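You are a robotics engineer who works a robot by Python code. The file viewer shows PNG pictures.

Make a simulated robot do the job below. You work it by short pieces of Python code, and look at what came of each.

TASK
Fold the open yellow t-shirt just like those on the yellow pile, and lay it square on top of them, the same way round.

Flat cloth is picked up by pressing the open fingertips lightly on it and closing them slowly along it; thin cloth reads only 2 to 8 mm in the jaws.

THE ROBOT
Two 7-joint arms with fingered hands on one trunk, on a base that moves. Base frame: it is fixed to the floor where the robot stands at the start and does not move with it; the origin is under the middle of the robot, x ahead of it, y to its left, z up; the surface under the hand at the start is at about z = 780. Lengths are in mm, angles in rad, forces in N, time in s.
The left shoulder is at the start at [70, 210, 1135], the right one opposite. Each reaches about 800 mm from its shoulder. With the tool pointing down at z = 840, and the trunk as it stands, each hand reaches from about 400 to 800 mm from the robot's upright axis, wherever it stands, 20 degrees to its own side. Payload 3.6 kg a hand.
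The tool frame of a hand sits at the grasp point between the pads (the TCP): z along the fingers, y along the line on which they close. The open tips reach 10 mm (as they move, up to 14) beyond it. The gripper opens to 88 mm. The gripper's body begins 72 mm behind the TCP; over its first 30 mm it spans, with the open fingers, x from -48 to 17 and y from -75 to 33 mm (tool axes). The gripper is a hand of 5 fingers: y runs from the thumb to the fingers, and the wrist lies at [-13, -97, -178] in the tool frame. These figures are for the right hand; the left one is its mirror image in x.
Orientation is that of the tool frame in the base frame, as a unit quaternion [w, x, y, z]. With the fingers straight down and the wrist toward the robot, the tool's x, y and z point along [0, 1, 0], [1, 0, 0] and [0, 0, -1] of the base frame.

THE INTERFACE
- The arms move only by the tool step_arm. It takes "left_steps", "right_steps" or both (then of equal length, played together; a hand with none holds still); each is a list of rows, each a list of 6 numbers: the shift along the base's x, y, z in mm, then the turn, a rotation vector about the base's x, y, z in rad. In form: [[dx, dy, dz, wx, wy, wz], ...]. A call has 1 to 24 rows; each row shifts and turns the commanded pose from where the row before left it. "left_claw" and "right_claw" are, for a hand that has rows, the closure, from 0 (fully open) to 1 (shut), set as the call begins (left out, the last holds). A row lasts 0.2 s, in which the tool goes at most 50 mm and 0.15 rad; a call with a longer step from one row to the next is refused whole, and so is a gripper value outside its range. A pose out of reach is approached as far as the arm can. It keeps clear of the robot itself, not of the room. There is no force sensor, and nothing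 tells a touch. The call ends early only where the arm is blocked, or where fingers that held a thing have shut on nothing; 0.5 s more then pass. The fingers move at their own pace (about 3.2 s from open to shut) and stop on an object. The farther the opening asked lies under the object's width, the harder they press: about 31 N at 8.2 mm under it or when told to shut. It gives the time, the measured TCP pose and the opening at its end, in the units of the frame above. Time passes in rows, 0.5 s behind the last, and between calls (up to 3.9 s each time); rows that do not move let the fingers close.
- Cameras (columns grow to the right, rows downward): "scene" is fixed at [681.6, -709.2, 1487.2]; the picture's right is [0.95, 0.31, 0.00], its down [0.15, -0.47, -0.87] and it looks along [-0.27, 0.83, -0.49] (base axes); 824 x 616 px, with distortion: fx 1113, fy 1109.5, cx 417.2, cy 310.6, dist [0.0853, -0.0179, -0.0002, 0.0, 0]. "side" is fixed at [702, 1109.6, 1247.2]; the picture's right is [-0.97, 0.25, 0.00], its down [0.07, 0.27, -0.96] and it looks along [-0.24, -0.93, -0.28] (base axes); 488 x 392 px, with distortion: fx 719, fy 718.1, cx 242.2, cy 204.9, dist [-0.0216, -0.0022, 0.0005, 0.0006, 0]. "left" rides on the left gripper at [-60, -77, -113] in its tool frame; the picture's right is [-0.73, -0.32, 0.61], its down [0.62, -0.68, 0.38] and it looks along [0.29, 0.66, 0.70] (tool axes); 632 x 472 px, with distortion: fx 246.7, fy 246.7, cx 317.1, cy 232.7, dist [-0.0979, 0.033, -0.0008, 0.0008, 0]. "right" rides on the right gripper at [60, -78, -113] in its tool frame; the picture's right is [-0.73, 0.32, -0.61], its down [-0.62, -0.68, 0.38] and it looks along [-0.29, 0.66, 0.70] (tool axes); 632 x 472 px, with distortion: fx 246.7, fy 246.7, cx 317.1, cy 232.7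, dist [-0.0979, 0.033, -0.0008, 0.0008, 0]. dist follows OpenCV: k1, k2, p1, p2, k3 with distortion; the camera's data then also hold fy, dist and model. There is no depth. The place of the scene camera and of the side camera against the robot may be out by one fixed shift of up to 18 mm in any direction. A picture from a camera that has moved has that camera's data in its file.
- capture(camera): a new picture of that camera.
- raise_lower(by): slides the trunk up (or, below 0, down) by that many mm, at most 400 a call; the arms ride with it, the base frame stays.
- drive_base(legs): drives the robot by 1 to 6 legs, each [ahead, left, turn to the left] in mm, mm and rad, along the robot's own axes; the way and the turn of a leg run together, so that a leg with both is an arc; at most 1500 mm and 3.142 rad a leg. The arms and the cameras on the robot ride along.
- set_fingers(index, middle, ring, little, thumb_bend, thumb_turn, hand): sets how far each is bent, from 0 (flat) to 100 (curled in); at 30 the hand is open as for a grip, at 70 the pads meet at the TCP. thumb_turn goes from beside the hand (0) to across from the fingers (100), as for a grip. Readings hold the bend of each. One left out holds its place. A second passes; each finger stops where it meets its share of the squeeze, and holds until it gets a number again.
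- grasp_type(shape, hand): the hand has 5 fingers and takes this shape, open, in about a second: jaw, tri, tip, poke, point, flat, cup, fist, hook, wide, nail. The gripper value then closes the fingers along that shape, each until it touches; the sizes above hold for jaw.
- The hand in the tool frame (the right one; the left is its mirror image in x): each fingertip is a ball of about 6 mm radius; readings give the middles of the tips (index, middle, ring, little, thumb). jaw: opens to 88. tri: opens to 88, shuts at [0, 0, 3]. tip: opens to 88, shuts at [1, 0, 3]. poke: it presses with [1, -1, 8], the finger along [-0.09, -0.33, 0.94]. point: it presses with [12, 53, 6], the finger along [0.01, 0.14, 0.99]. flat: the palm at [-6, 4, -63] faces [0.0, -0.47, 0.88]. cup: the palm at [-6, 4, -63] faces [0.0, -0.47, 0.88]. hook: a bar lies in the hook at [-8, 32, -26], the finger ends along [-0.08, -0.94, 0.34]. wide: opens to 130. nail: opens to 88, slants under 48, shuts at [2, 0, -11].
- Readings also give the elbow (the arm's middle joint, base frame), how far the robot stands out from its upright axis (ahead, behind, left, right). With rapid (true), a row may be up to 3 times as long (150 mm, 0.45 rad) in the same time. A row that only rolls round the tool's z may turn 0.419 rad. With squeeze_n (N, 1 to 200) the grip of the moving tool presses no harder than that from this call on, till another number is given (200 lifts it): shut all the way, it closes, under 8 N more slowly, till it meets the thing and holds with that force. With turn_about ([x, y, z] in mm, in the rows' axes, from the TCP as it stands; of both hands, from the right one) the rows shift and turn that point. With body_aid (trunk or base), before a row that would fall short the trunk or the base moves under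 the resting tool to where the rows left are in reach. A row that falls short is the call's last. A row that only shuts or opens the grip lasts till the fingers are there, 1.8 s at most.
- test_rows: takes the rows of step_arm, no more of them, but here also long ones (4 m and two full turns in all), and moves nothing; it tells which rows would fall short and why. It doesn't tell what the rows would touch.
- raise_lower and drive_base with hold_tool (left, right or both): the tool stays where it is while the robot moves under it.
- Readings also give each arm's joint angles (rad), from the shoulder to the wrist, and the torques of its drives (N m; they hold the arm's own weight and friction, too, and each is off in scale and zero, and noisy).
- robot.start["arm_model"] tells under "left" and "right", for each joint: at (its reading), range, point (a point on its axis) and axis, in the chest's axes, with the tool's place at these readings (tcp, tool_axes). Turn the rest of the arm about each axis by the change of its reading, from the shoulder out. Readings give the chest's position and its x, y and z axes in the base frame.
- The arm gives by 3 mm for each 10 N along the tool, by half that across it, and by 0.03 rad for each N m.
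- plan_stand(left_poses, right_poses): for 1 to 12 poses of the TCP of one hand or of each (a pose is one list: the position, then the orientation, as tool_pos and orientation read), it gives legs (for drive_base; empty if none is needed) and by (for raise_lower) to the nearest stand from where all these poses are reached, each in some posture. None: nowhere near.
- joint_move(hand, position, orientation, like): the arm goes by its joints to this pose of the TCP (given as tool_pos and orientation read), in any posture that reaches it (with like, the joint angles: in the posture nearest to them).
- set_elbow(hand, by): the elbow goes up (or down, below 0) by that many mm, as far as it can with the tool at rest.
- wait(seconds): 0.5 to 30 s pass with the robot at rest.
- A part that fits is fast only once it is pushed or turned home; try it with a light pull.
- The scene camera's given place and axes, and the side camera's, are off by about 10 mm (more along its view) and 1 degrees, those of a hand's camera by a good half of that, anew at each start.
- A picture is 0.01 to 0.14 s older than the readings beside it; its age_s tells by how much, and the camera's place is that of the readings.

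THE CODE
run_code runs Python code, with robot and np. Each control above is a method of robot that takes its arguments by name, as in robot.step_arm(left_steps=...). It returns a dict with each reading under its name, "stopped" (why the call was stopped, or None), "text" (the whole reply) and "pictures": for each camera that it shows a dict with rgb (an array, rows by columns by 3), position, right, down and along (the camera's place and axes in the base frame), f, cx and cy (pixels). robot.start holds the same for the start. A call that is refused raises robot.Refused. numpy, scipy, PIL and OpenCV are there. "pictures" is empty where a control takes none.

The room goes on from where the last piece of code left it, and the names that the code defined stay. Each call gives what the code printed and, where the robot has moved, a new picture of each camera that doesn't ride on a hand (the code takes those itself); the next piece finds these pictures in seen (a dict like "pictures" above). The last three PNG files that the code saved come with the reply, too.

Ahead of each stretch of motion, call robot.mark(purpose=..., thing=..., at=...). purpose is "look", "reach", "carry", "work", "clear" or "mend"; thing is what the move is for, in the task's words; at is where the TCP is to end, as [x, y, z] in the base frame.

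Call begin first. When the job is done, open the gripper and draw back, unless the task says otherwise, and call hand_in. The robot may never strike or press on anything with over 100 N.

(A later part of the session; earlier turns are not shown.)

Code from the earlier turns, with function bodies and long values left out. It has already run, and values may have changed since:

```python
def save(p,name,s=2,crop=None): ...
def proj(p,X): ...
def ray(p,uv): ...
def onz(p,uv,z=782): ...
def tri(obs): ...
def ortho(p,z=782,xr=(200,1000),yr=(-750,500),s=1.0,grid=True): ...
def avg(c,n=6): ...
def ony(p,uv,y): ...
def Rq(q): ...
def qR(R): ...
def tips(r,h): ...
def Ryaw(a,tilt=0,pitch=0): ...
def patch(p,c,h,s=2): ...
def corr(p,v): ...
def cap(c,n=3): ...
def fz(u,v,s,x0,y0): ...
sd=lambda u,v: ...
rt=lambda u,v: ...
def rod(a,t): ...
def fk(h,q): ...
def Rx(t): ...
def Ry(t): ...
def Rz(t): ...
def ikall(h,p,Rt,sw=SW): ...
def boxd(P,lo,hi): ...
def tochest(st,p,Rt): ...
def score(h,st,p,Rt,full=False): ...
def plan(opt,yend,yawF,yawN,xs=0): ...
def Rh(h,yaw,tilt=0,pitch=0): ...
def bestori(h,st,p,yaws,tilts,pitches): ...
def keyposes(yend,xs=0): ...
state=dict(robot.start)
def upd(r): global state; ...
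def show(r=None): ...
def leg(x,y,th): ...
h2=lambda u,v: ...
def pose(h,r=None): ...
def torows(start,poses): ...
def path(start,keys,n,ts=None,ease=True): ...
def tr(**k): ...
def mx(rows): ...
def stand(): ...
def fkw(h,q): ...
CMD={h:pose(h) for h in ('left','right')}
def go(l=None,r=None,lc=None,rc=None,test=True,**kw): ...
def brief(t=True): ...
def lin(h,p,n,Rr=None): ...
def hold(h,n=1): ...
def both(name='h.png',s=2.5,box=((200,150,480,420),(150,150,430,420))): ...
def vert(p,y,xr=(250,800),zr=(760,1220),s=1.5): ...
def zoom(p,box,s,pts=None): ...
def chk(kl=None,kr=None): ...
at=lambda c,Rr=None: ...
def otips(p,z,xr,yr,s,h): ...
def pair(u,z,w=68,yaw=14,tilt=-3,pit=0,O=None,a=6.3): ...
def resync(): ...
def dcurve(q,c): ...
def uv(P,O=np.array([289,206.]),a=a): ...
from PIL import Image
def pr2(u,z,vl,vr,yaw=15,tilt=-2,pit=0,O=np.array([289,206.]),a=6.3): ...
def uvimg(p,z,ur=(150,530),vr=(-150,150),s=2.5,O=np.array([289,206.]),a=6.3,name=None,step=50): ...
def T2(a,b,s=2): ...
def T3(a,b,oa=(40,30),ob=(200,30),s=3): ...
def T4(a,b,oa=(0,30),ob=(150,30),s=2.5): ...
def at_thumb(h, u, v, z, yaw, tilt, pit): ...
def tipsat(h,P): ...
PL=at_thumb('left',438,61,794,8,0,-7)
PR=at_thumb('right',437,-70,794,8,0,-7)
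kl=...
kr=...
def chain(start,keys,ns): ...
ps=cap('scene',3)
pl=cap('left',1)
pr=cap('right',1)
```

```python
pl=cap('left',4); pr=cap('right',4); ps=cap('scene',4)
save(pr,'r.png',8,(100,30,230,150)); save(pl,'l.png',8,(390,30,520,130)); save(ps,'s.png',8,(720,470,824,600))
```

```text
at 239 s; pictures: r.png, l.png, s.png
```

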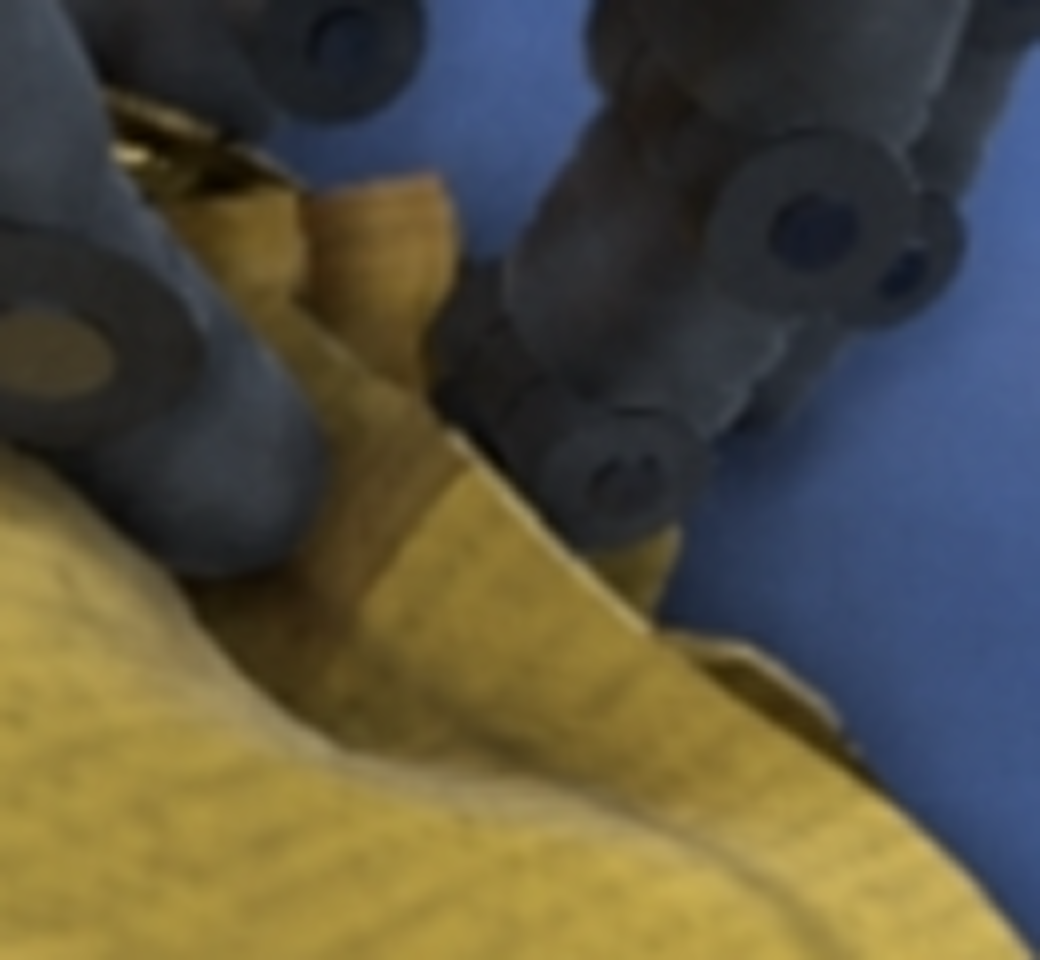

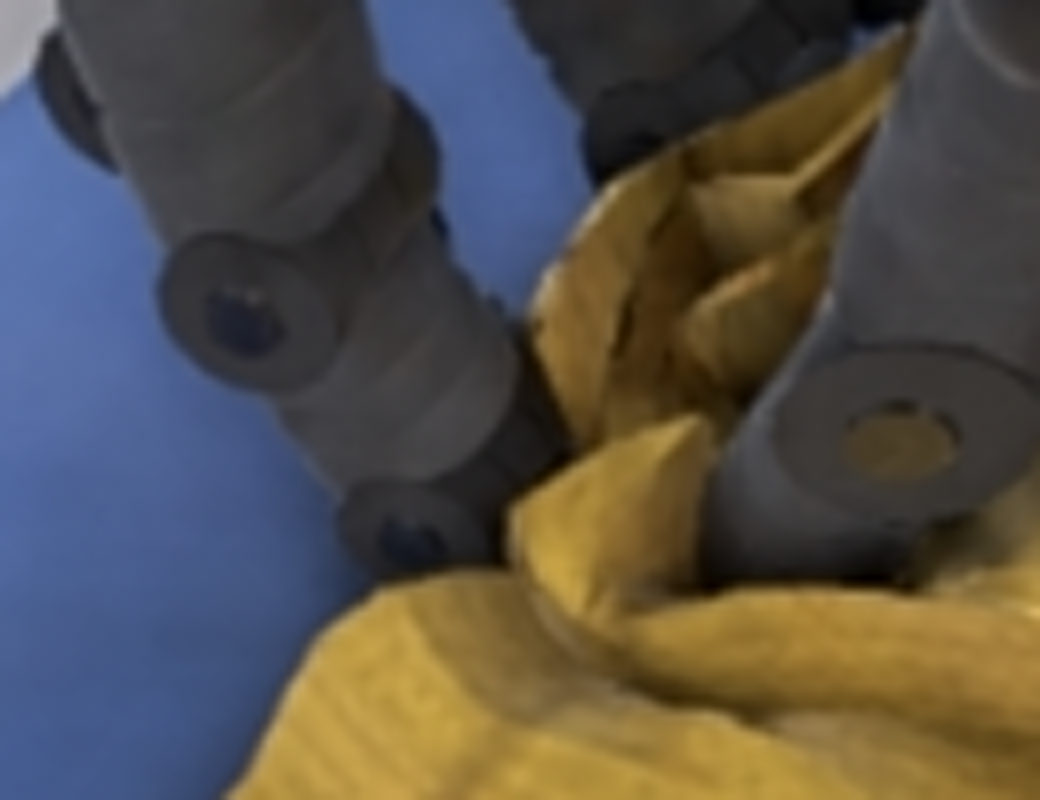

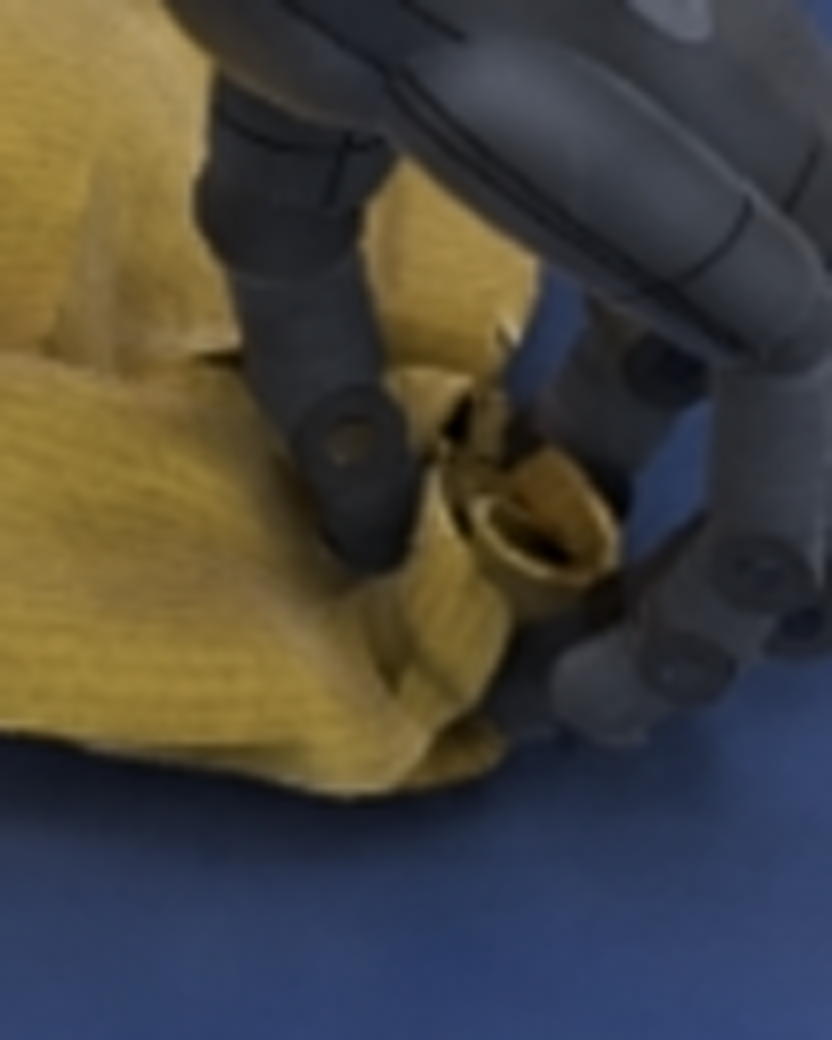

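```python
dl=np.array([0,0,-1.8]); dr=np.array([0,0,-1.3])
pL,RL=CMD['left']; pR,RR=CMD['right']
go(l=[(pL+dl,RL)]*5,r=[(pR+dr,RR)]*5,lc=1,rc=1)
print(state['left_fingertips'],state['right_fingertips'])
for h in ('left','right'):
    T=tips(state,h); print(h,[ (np.round(uv(t)).tolist(),round(float(t[2]),1)) for t in T])
pl=cap('left',3); pr=cap('right',3); ps=cap('scene',3)
save(pr,'r.png',3,(40,30,440,380)); save(pl,'l.png',3,(200,30,600,380)); save(ps,'s.png',8,(720,470,824,600))
```

```text
left [718.6 316.5 794.8] err [ 1.5 -0.1  2.3] rot [-0.003  0.001 -0.001] w 8.8 tipz [788.7 788.4 794.1 806.1 793.8]
    bend [64.0, 50.0, 72.0, 72.0, 71.0, 100.0] tq [8.7, 0.62, 0.3, 1.83, -0.1, -0.54, 0.0]
right [732.7 182.8 795.2] err [0.6 1.6 2.7] rot [0.006 0.004 0.003] w 5.0 tipz [789.9 788.9 794.9 806.  793.7]
    bend [63.0, 63.0, 72.0, 72.0, 71.0, 100.0] tq [11.39, -0.56, 2.33, 1.66, 0.23, -0.63, -0.06]
t 240.6 chest [117.1, 162.2, 1239.2]
[[-4.5, 10.3, 4.9], [9.3, 28.1, 2.9], [22.9, -1.2, 0.8], [35.5, 0.6, -11.6], [0.3, -3.0, 1.4]] [[3.8, 11.9, 3.9], [-8.8, 13.5, 4.6], [-24.1, -0.7, 0.2], [-35.8, 0.1, -11.2], [0.1, -4.7, 2.1]]
left [([448.0, 57.0], 788.7), ([468.0, 68.0], 788.4), ([441.0, 86.0], 794.1), ([446.0, 98.0], 806.1), ([436.0, 63.0], 793.8)]
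right [([449.0, -66.0], 789.9), ([452.0, -79.0], 788.9), ([441.0, -96.0], 794.9), ([445.0, -107.0], 806.0), ([434.0, -72.0], 793.7)]
at 242 s; pictures: scene, side, r.png, l.png, s.png
```

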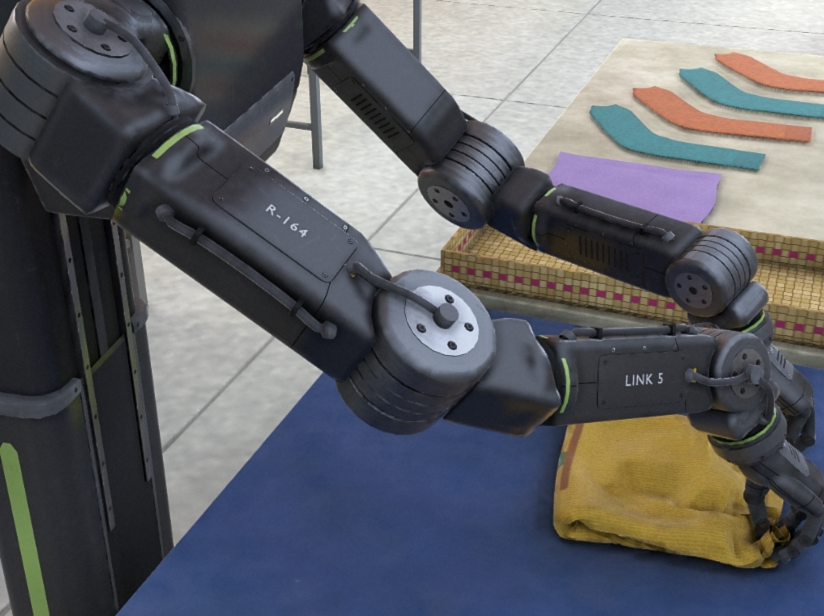

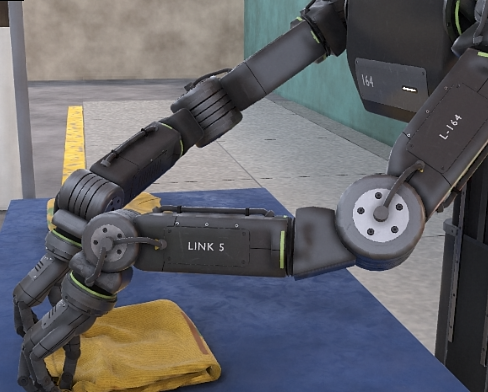

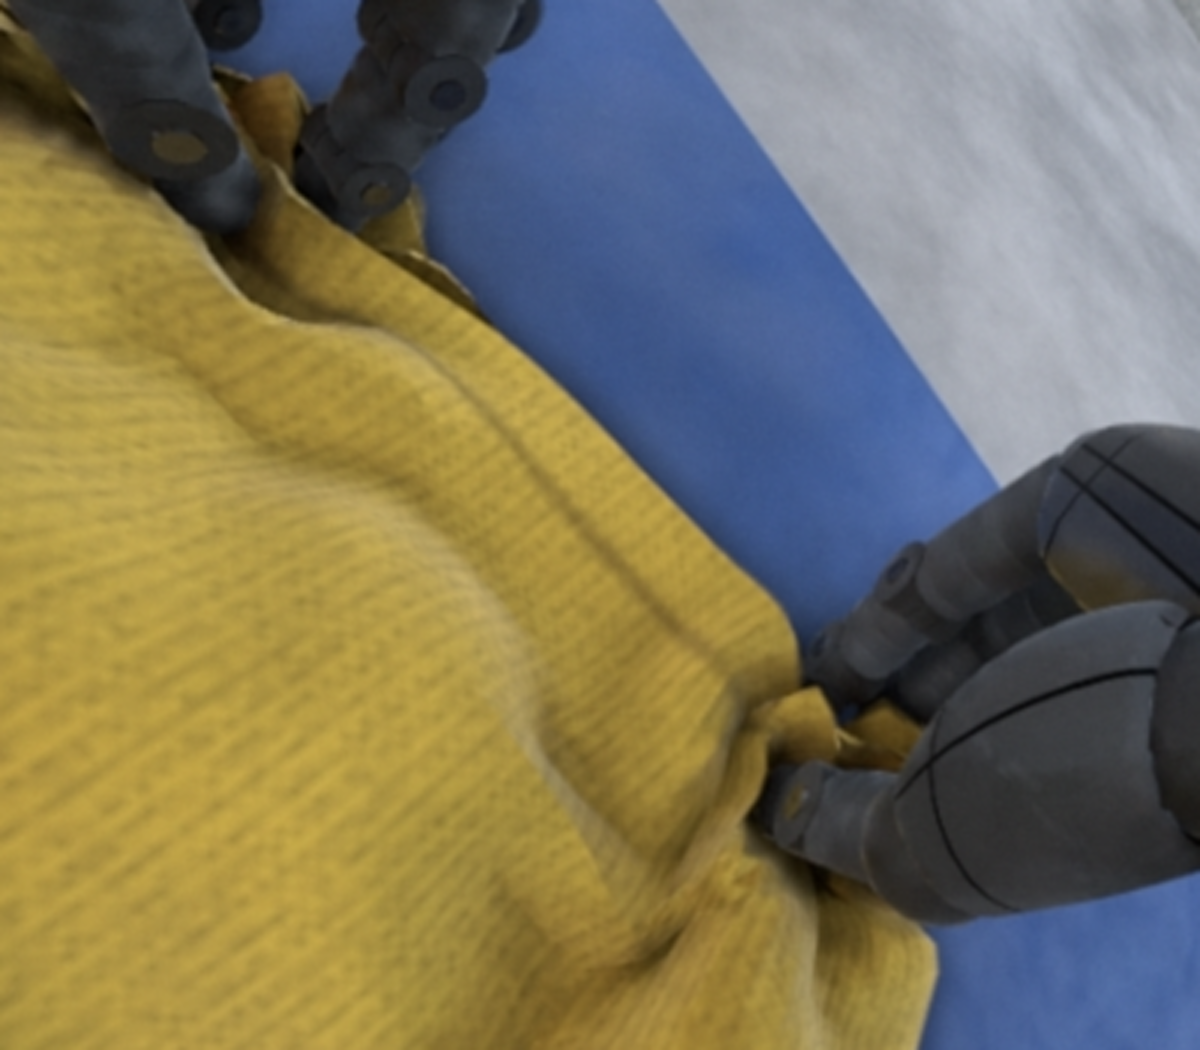

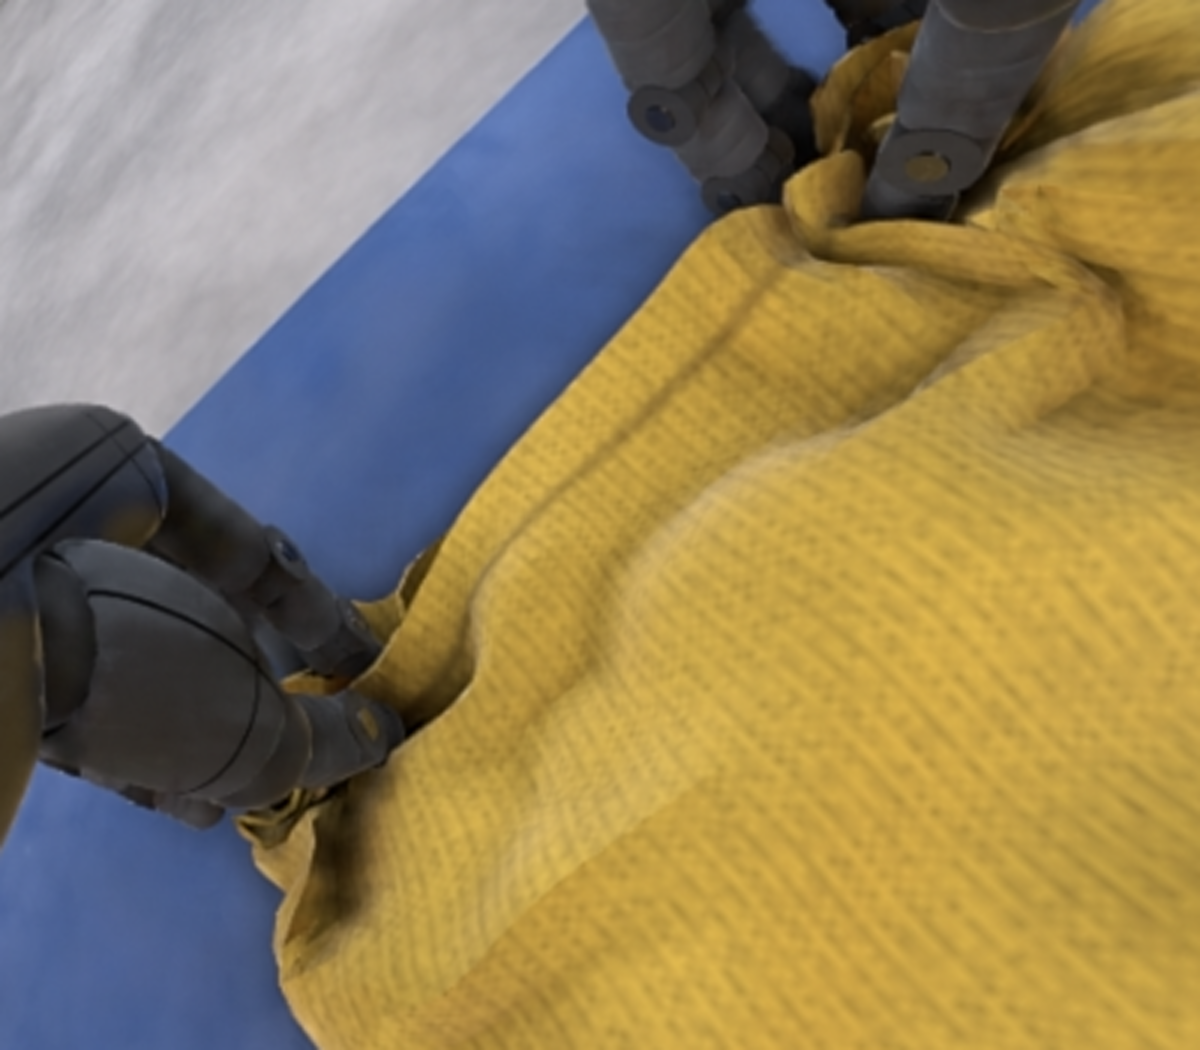

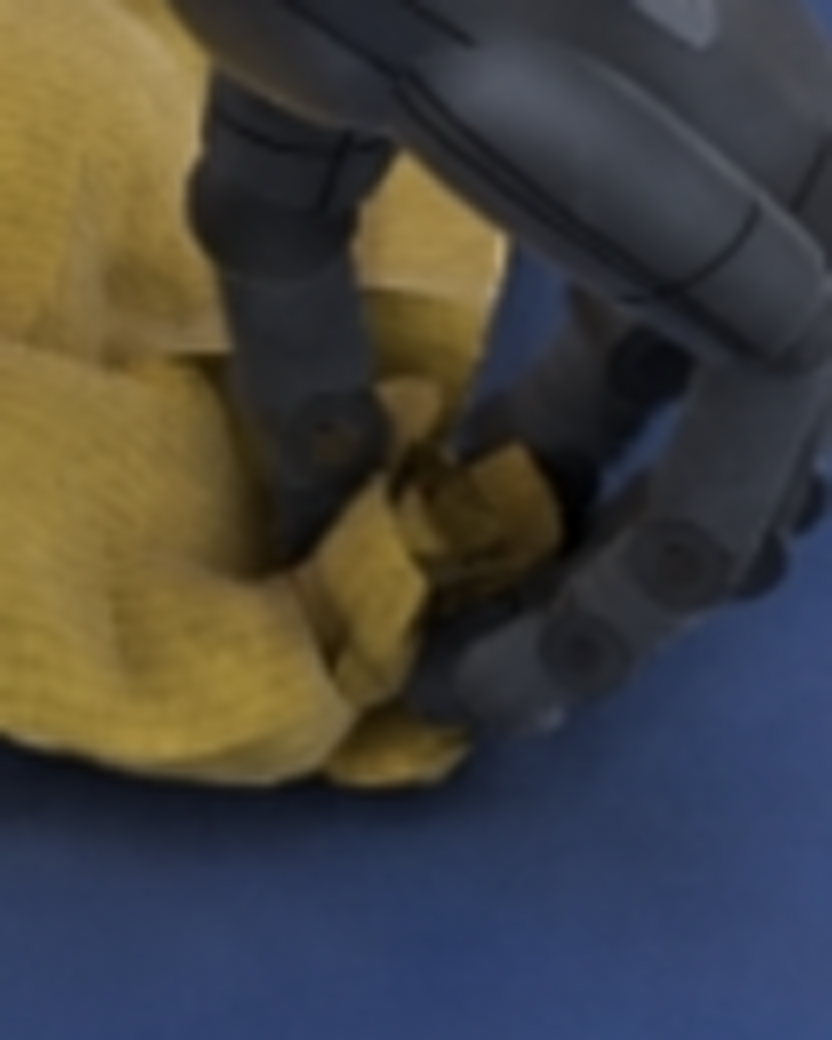

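```python
robot.mark(purpose='carry',thing='folded yellow t-shirt',at=[718,249,845])
pL,RL=CMD['left']; pR,RR=CMD['right']
uL=uv(pL); uR=uv(pR); print(uL,uR)
ks=[pr2(437,798,62,-71,8,0,-6),pr2(436,815,62,-71,9,0,-3),pr2(431,846,62,-71,10,0,2)]
go(l=chain(CMD['left'],[k[0] for k in ks],[2,2,2]),r=chain(CMD['right'],[k[1] for k in ks],[2,2,2]))
print(state['left_fingertips'],state['right_fingertips'])
pl=cap('left',3); pr=cap('right',3); ps=cap('scene',3); pd=cap('side',3)
save(pr,'r.png',3,(40,30,440,380)); save(pl,'l.png',3,(200,30,600,380))
A=Image.fromarray(np.uint8(pd['rgb'])).crop((0,270,130,392)).resize((780,732),Image.BICUBIC)
B=Image.fromarray(np.uint8(ps['rgb'])).crop((680,430,824,600)).resize((620,732),Image.BICUBIC)
C=Image.new('RGB',(1400,732)); C.paste(A,(0,0)); C.paste(B,(780,0)); C.save('s.png')
```

```text
[437.660041    62.98414198] [437.73973995 -73.2758893 ]
left [711.1 315.6 845.5] err [ 0.5  0.7 -0.5] rot [-0.003  0.005 -0.002] w 0.0 tipz [840.3 841.9 844.9 856.6 845.7]
    bend [66.0, 62.0, 71.0, 71.0, 72.0, 100.0] tq [10.85, 0.74, 1.49, 3.64, -0.08, 0.63, 0.08]
right [724.5 183.  846.9] err [-0.7  0.3  0.9] rot [0.002 0.002 0.002] w 0.0 tipz [843.2 843.3 846.8 856.4 846. ]
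    bend [65.0, 68.0, 71.0, 71.0, 73.0, 100.0] tq [15.8, -0.09, 5.98, 3.18, -0.28, 0.26, -0.07]
t 243.4 chest [117.9, 162.5, 1237.9]
[[-6.0, 7.5, 5.4], [9.6, 13.9, 4.0], [23.4, 2.9, 0.6], [36.6, 4.4, -11.1], [1.3, 2.9, -0.1]] [[6.1, 9.7, 4.0], [-9.7, 6.6, 3.8], [-23.5, 1.4, 0.1], [-36.0, 3.1, -9.5], [0.9, -1.7, 0.8]]
at 245 s; pictures: scene, side, r.png, l.png, s.png
```

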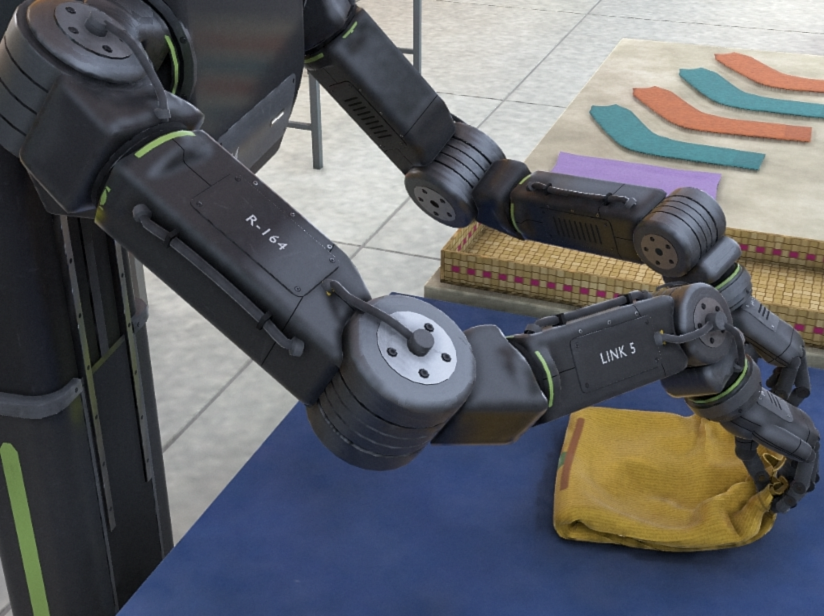

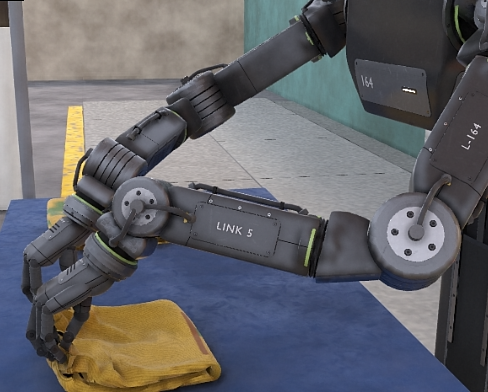

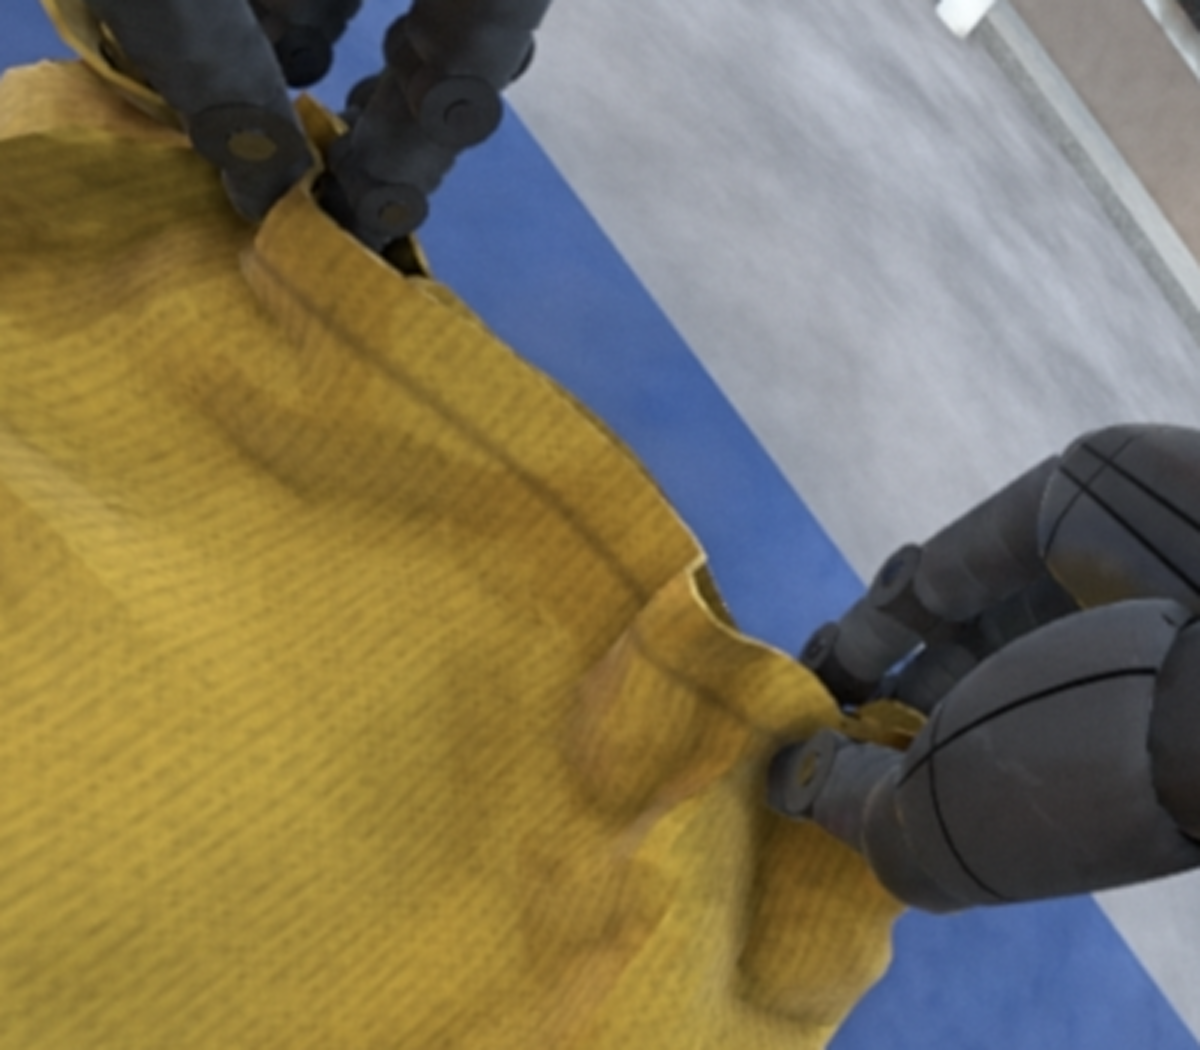

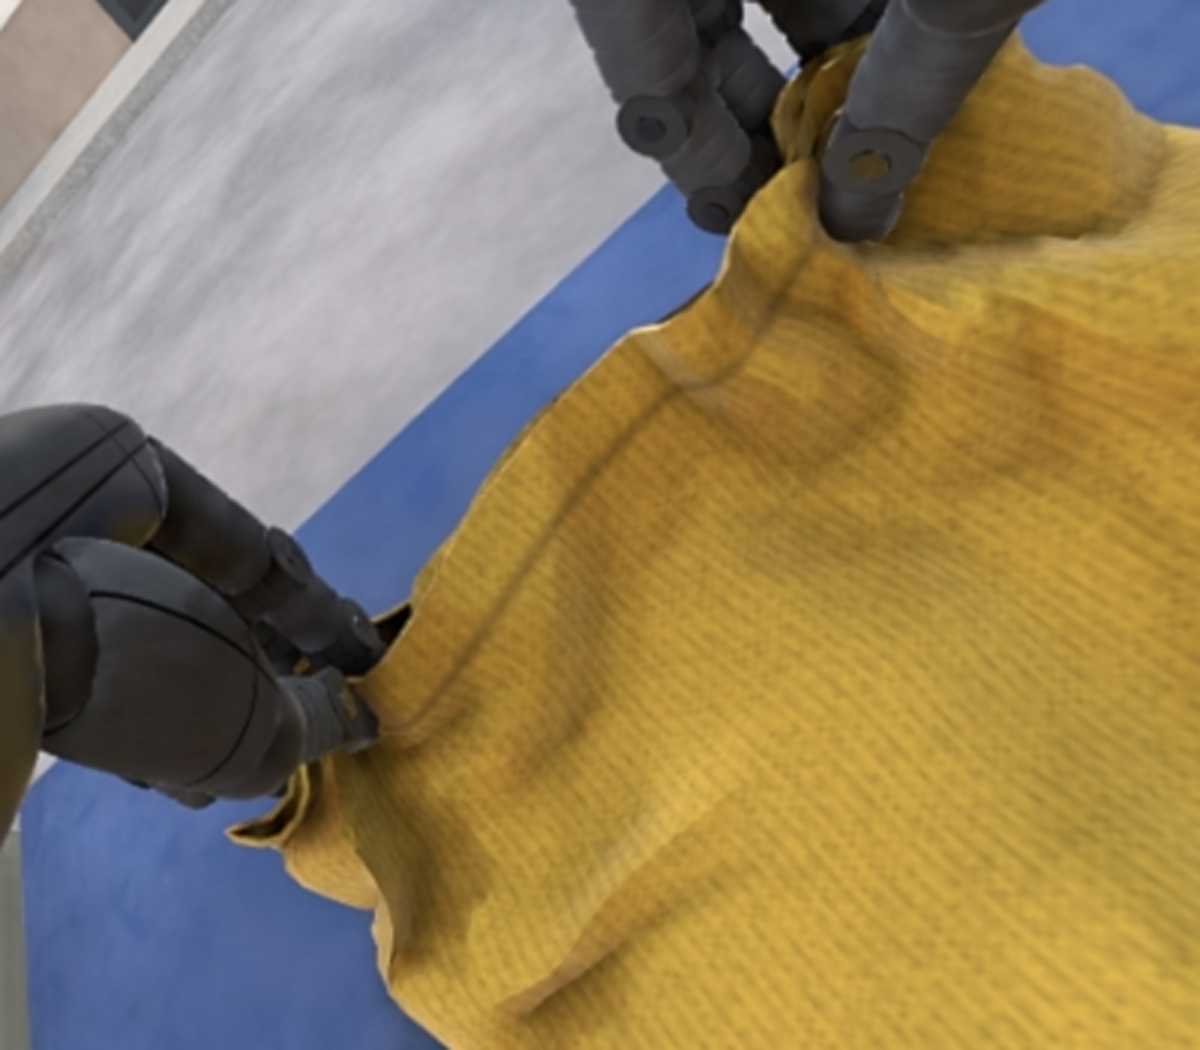

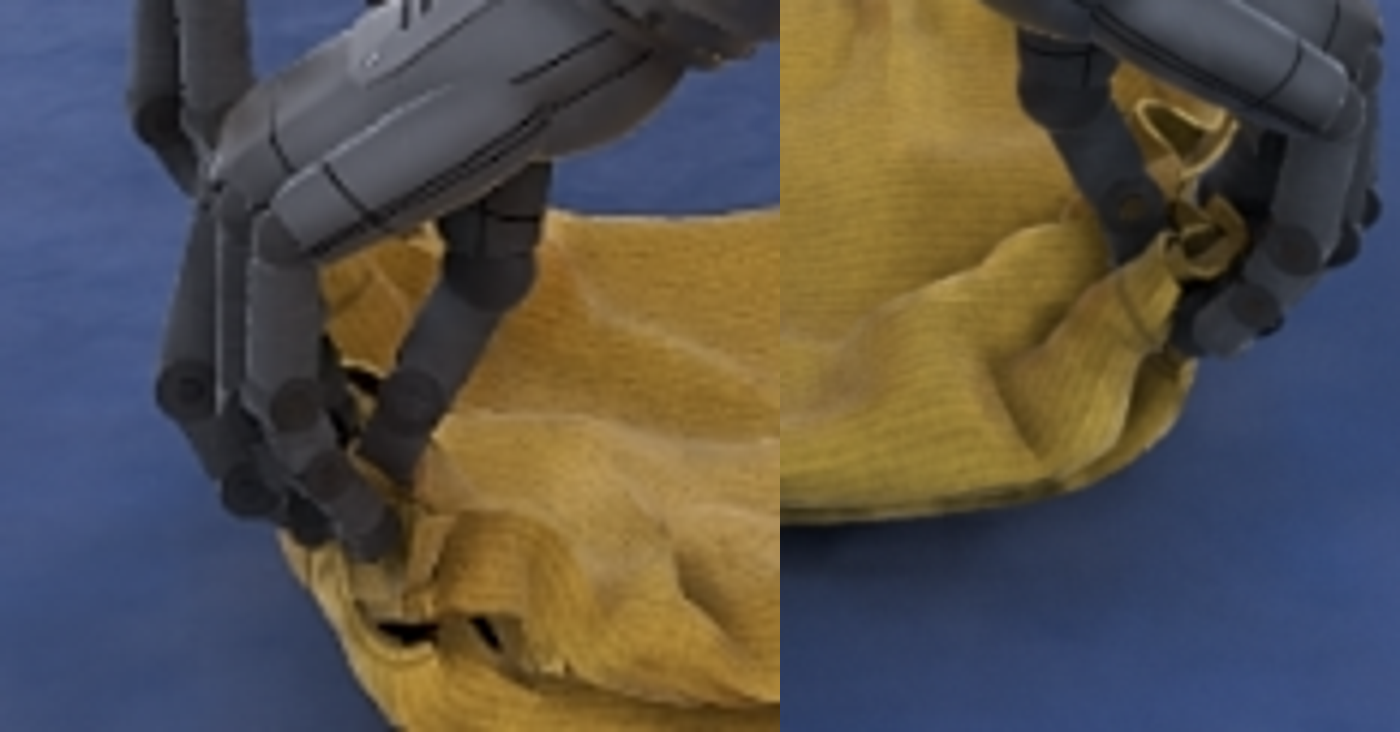

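```python
robot.mark(purpose='carry',thing='folded yellow t-shirt',at=[560,231,1075])
ks=[pr2(400,905,62,-71,12,0,8),pr2(330,972,62,-71,14,0,15),pr2(280,1020,62,-71,15,0,21),pr2(272,1075,62,-71,15,0,25)]
L=path(CMD['left'],[k[0] for k in ks],16); Rr=path(CMD['right'],[k[1] for k in ks],16)
go(l=L,r=Rr)
print(state['left_fingertips'],state['right_fingertips'])
pl=cap('left',3); pr=cap('right',3); ps=cap('scene',3); pd=cap('side',3)
save(pr,'r.png',1.6); save(pl,'l.png',1.6)
A=Image.fromarray(np.uint8(pd['rgb'])).crop((110,120,290,392)).resize((596,900),Image.BICUBIC)
B=Image.fromarray(np.uint8(ps['rgb'])).crop((500,170,760,540)).resize((632,900),Image.BICUBIC)
C=Image.new('RGB',(1228,900)); C.paste(A,(0,0)); C.paste(B,(596,0)); C.save('s.png')
```

```text
left hand would fall short: row 15 (row 15: joint 4, 6 at its end (1 is at the shoulder); short by 8.0 mm and 0.017 rad; the last pose is in reach with the trunk moved by 50.0 mm; with body_aid the robot looks for a place from which the rows are in reach)
left fingertips at the last pose, as now bent (base frame): [[561.0, 290.0, 1074.0], [568.0, 304.0, 1078.0], [559.0, 320.0, 1076.0], [558.0, 333.0, 1087.0], [556.0, 299.0, 1076.0]]
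right fingertips at the last pose, as now bent (base frame): [[574.0, 175.0, 1076.0], [577.0, 159.0, 1075.0], [575.0, 144.0, 1076.0], [578.0, 131.0, 1086.0], [564.0, 166.0, 1074.0]]
Traceback (most recent call last):
  File "code109", line 4, in <module>
    go(l=L,r=Rr)
    ~~^^^^^^^^^^
  File "code18", line 11, in go
    if 'fall short' in t['text']: print(t['text']);raise RuntimeError('short')
                                                   ^^^^^^^^^^^^^^^^^^^^^^^^^^^
RuntimeError: short
at 245 s; pictures: scene, side
```

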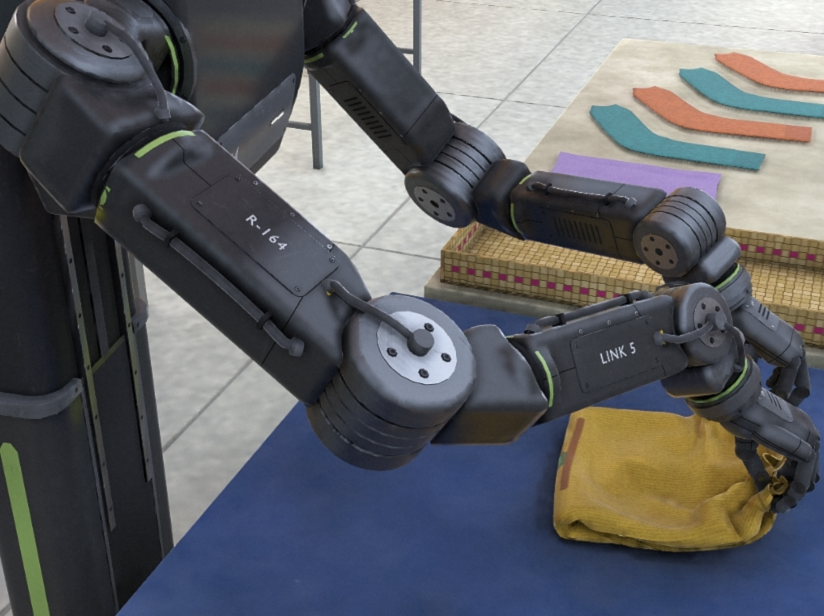

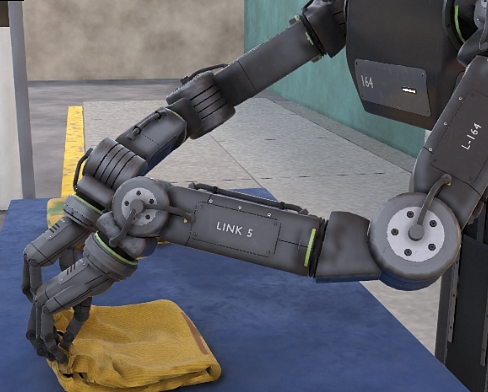

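```python
ks=[pr2(400,905,62,-71,12,0,8),pr2(330,970,62,-71,14,0,16),pr2(312,1020,62,-71,15,0,23),pr2(350,1075,62,-71,15,0,27)]
L=path(CMD['left'],[k[0] for k in ks],18); Rr=path(CMD['right'],[k[1] for k in ks],18)
go(l=L,r=Rr)
print(state['left_fingertips'],state['right_fingertips'])
pl=cap('left',3); pr=cap('right',3); ps=cap('scene',3); pd=cap('side',3)
save(pr,'r.png',1.6); save(pl,'l.png',1.6)
A=Image.fromarray(np.uint8(pd['rgb'])).crop((50,100,230,372)).resize((596,900),Image.BICUBIC)
B=Image.fromarray(np.uint8(ps['rgb'])).crop((564,150,824,520)).resize((632,900),Image.BICUBIC)
C=Image.new('RGB',(1228,900)); C.paste(A,(0,0)); C.paste(B,(596,0)); C.save('s.png')
```

```text
left [ 630.7  306.3 1075. ] err [0.6 0.3 0. ] rot [-0.002  0.    -0.004] w 0.0 tipz [1075.4 1078.3 1075.7 1086.8 1076.4]
    bend [66.0, 62.0, 71.0, 71.0, 73.0, 100.0] tq [7.88, 1.73, 1.8, 2.56, -0.34, 0.96, 0.09]
right [ 643.9  173.9 1075.7] err [-0.8  0.1  0.7] rot [0.007 0.006 0.005] w 0.0 tipz [1076.4 1075.1 1076.  1085.9 1074.3]
    bend [63.0, 68.0, 71.0, 71.0, 74.0, 100.0] tq [13.31, -0.16, 6.38, 1.91, -0.66, 0.44, -0.08]
t 253.5 chest [117.0, 162.2, 1238.9]
[[-6.0, 7.5, 3.4], [8.9, 14.4, 3.6], [23.4, 2.9, 0.6], [36.6, 4.4, -11.1], [2.3, 2.7, -0.2]] [[6.2, 11.2, 4.9], [-10.1, 8.1, 4.7], [-23.5, 1.4, 0.1], [-35.6, 2.8, -10.3], [0.5, -1.5, 0.8]]
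at 255 s; pictures: scene, side, r.png, l.png, s.png
```

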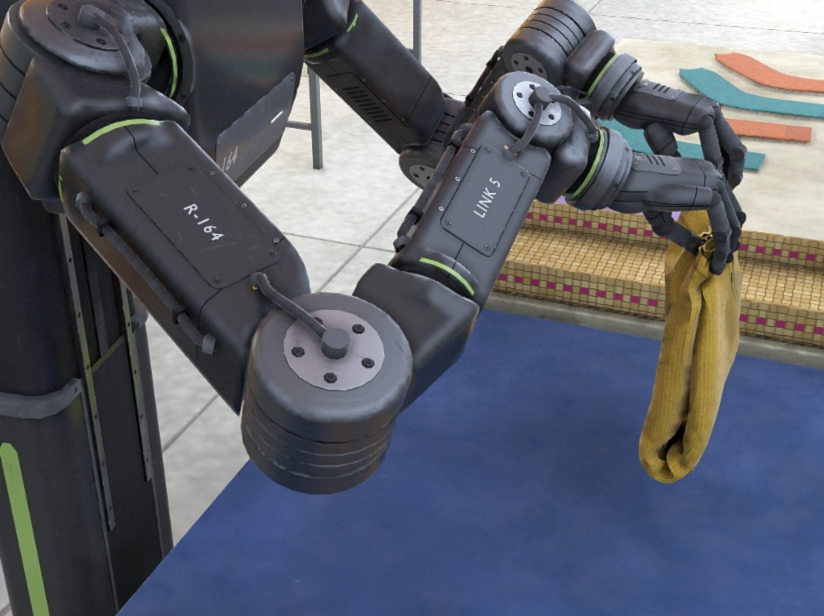

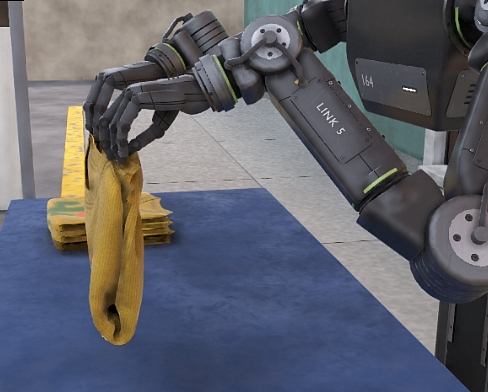

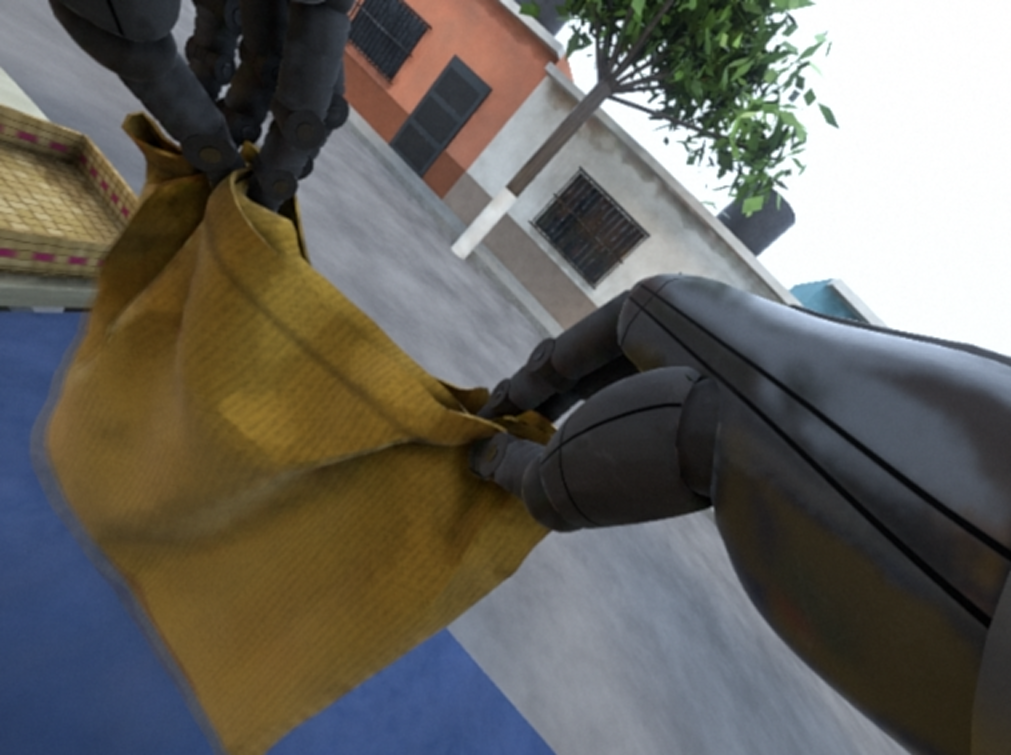

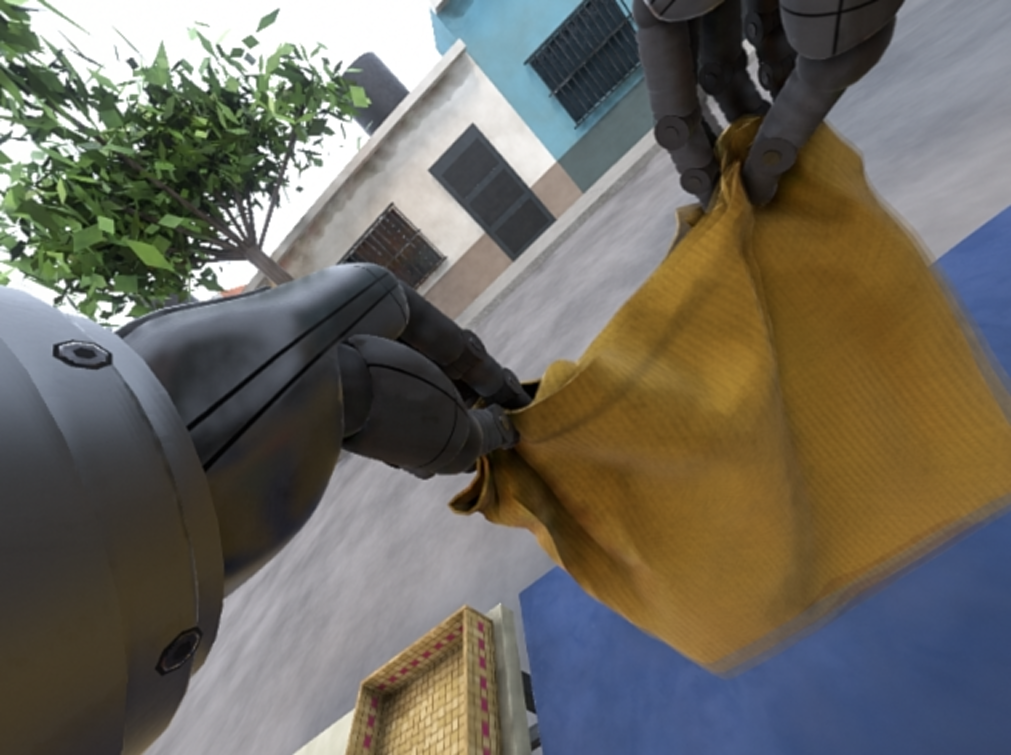

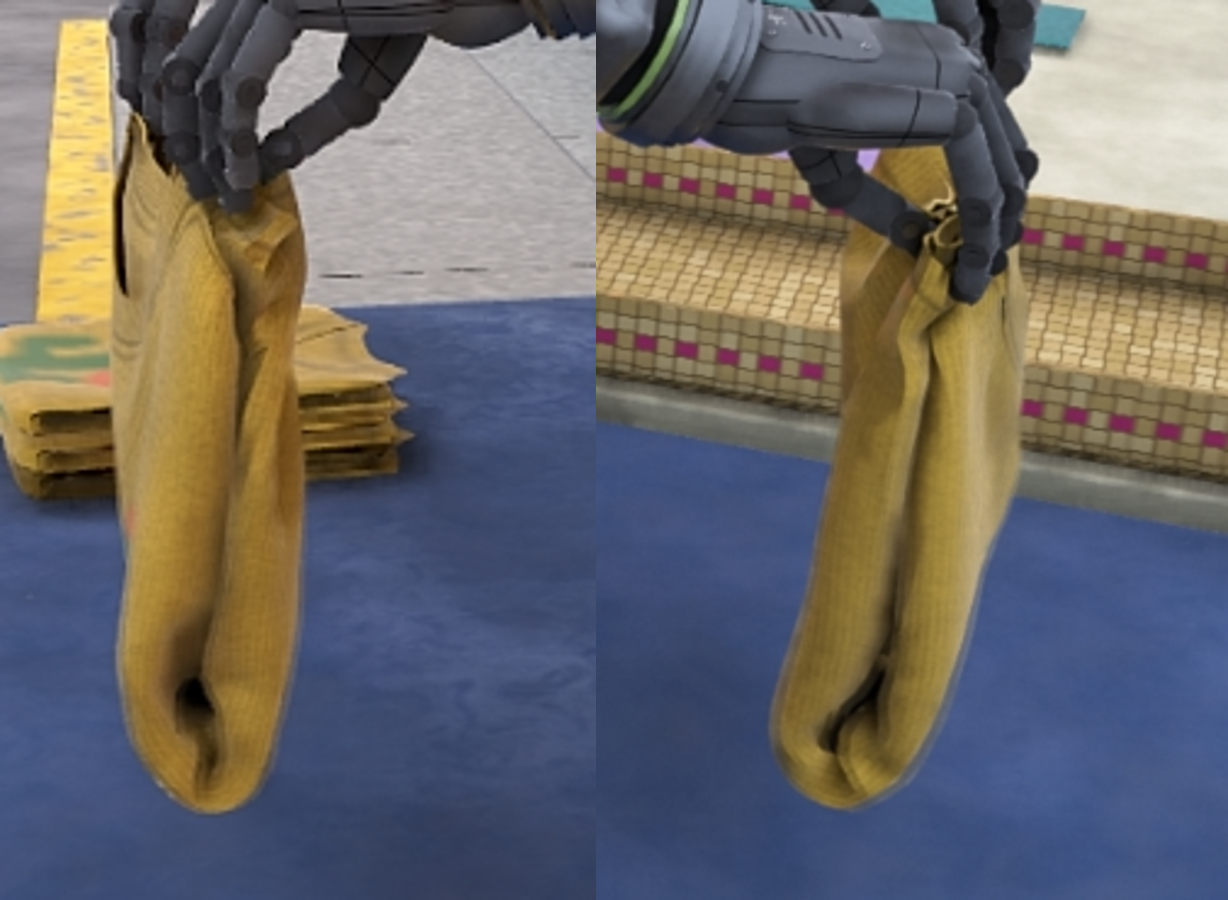

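```python
def onv(p,q,v):
    A=np.array(onz(p,np.array(q,float),800)).ravel(); C=np.array(p['position'])
    va=uv(A)[1]; vc=uv(C)[1]; t=(v-vc)/(va-vc); P=C+t*(A-C); return np.round([*uv(P),P[2]],1)
print('left bottom',onv(pd,(118,345),92),'right bottom',onv(ps,(665,483),-100))
import inspect
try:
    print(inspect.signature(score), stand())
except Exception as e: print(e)
OP=np.array([500,-331.])
def pp(u,z,pit,yaw=15,w=66.5,dv=0,tilt=0): return pr2(u,z,w+dv,-w+dv,yaw,tilt,pit,O=OP,a=3)
poses=[pp(235,1060,27),pp(225,1030,25),pp(130,1000,18),pp(60,925,8),pp(31,855,0),pp(20,860,-5),pp(10,920,0)]
for st in [(40,-215,0),(60,-215,0),(75,-215,0),(60,-215,-6),(75,-215,-8),(90,-215,-5)]:
    try:
        print(st,[[np.round(score(h,st,P[k][0],P[k][1]),2) for P in poses] for k,h in enumerate(('left','right'))])
    except Exception as e:
        print('err',e); break
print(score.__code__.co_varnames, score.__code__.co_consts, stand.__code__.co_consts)
```

```text
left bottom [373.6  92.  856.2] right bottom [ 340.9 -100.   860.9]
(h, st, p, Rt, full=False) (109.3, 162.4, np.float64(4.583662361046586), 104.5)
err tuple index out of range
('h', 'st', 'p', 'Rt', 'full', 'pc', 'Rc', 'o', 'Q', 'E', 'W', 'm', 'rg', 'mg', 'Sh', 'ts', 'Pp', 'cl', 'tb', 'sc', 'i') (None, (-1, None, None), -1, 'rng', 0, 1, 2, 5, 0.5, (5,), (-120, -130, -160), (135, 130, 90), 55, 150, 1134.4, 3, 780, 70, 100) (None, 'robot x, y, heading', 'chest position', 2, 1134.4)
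at 255 s; pictures: none, as the robot has not moved
```

```python
for st in [(40,-215,0,105),(60,-215,0,105),(75,-215,0,105),(40,-215,-6,105),(60,-215,-6,105),(75,-215,-8,105),(60,-215,0,150),(60,-215,-6,150),(20,-215,-6,105)]:
    out=[]
    for k,h in enumerate(('left','right')):
        row=[]
        for P in poses:
            s=score(h,st,P[k][0],P[k][1]); s=s[0] if isinstance(s,tuple) else s
            row.append(round(float(s),2))
        out.append(row)
    print(st,out)
print([score(h,stand(),*CMD[h]) for h in ('left','right')])
```

```text
(40, -215, 0, 105) [[0.51, 0.51, 0.42, 0.36, 0.4, 0.42, 0.37], [0.87, 0.87, 0.64, 0.52, 0.61, 0.6, 0.4]]
(60, -215, 0, 105) [[0.52, 0.51, 0.38, 0.34, 0.35, 0.37, 0.32], [0.85, 0.85, 0.55, 0.45, 0.54, 0.52, 0.33]]
(75, -215, 0, 105) [[0.5, 0.49, 0.36, 0.3, 0.33, 0.34, 0.31], [0.84, 0.83, 0.49, 0.39, 0.48, 0.47, 0.28]]
(40, -215, -6, 105) [[0.54, 0.54, 0.37, 0.32, 0.36, 0.39, 0.33], [0.76, 0.76, 0.73, 0.61, 0.67, 0.62, 0.49]]
(60, -215, -6, 105) [[0.49, 0.48, 0.34, 0.29, 0.31, 0.34, 0.28], [0.8, 0.8, 0.65, 0.53, 0.62, 0.59, 0.41]]
(75, -215, -8, 105) [[0.43, 0.42, 0.29, 0.23, 0.28, 0.29, 0.25], [0.78, 0.79, 0.61, 0.5, 0.59, 0.58, 0.38]]
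(60, -215, 0, 150) [[0.51, 0.51, 0.37, 0.33, 0.38, 0.39, 0.33], [0.88, 0.88, 0.61, 0.54, 0.65, 0.63, 0.42]]
(60, -215, -6, 150) [[0.5, 0.5, 0.32, 0.3, 0.35, 0.37, 0.29], [0.78, 0.78, 0.71, 0.62, 0.67, 0.66, 0.5]]
(20, -215, -6, 105) [[0.58, 0.58, 0.43, 0.36, 0.39, 0.4, 0.33], [0.72, 0.72, 0.79, 0.68, 0.68, 0.65, 0.57]]
[np.float64(0.26172705477592206), np.float64(0.3547255328636978)]
at 255 s; pictures: none, as the robot has not moved
```

```python
robot.mark(purpose='carry',thing='folded yellow t-shirt',at=[564,-199,1075])
lg=leg(30,-212,-2); print(lg)
r=robot.drive_base(legs=[lg]); upd(r); print(r['stopped']); resync(); show()
pl=cap('left',3); pr=cap('right',3); pd=cap('side',3)
save(pr,'r.png',1.6); save(pl,'l.png',1.6); save(pd,'s.png',3,(20,40,330,300))
```

```text
[-87.76889451320379, -372.7220557453707, -0.1149065850398866]
None
left [564.7, -129.6, 1075.0] [0.187, 0.775, 0.587, 0.14] w 0.0 q [0.51, 0.469, -0.525, 2.276, 0.209, -1.4, 0.565] elbow [275.0, 117.0, 1007.0]
right [562.0, -262.9, 1076.2] [0.141, 0.594, 0.77, 0.185] w 0.0 q [1.061, 0.628, -1.19, 2.19, 0.265, -1.333, 1.124] elbow [326.0, -590.0, 1120.0]
t 257.9 base [34.4, -208.2, -0.032] chest [37.6, -211.7, 1239.0]
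at 259 s; pictures: scene, side, r.png, l.png, s.png
```

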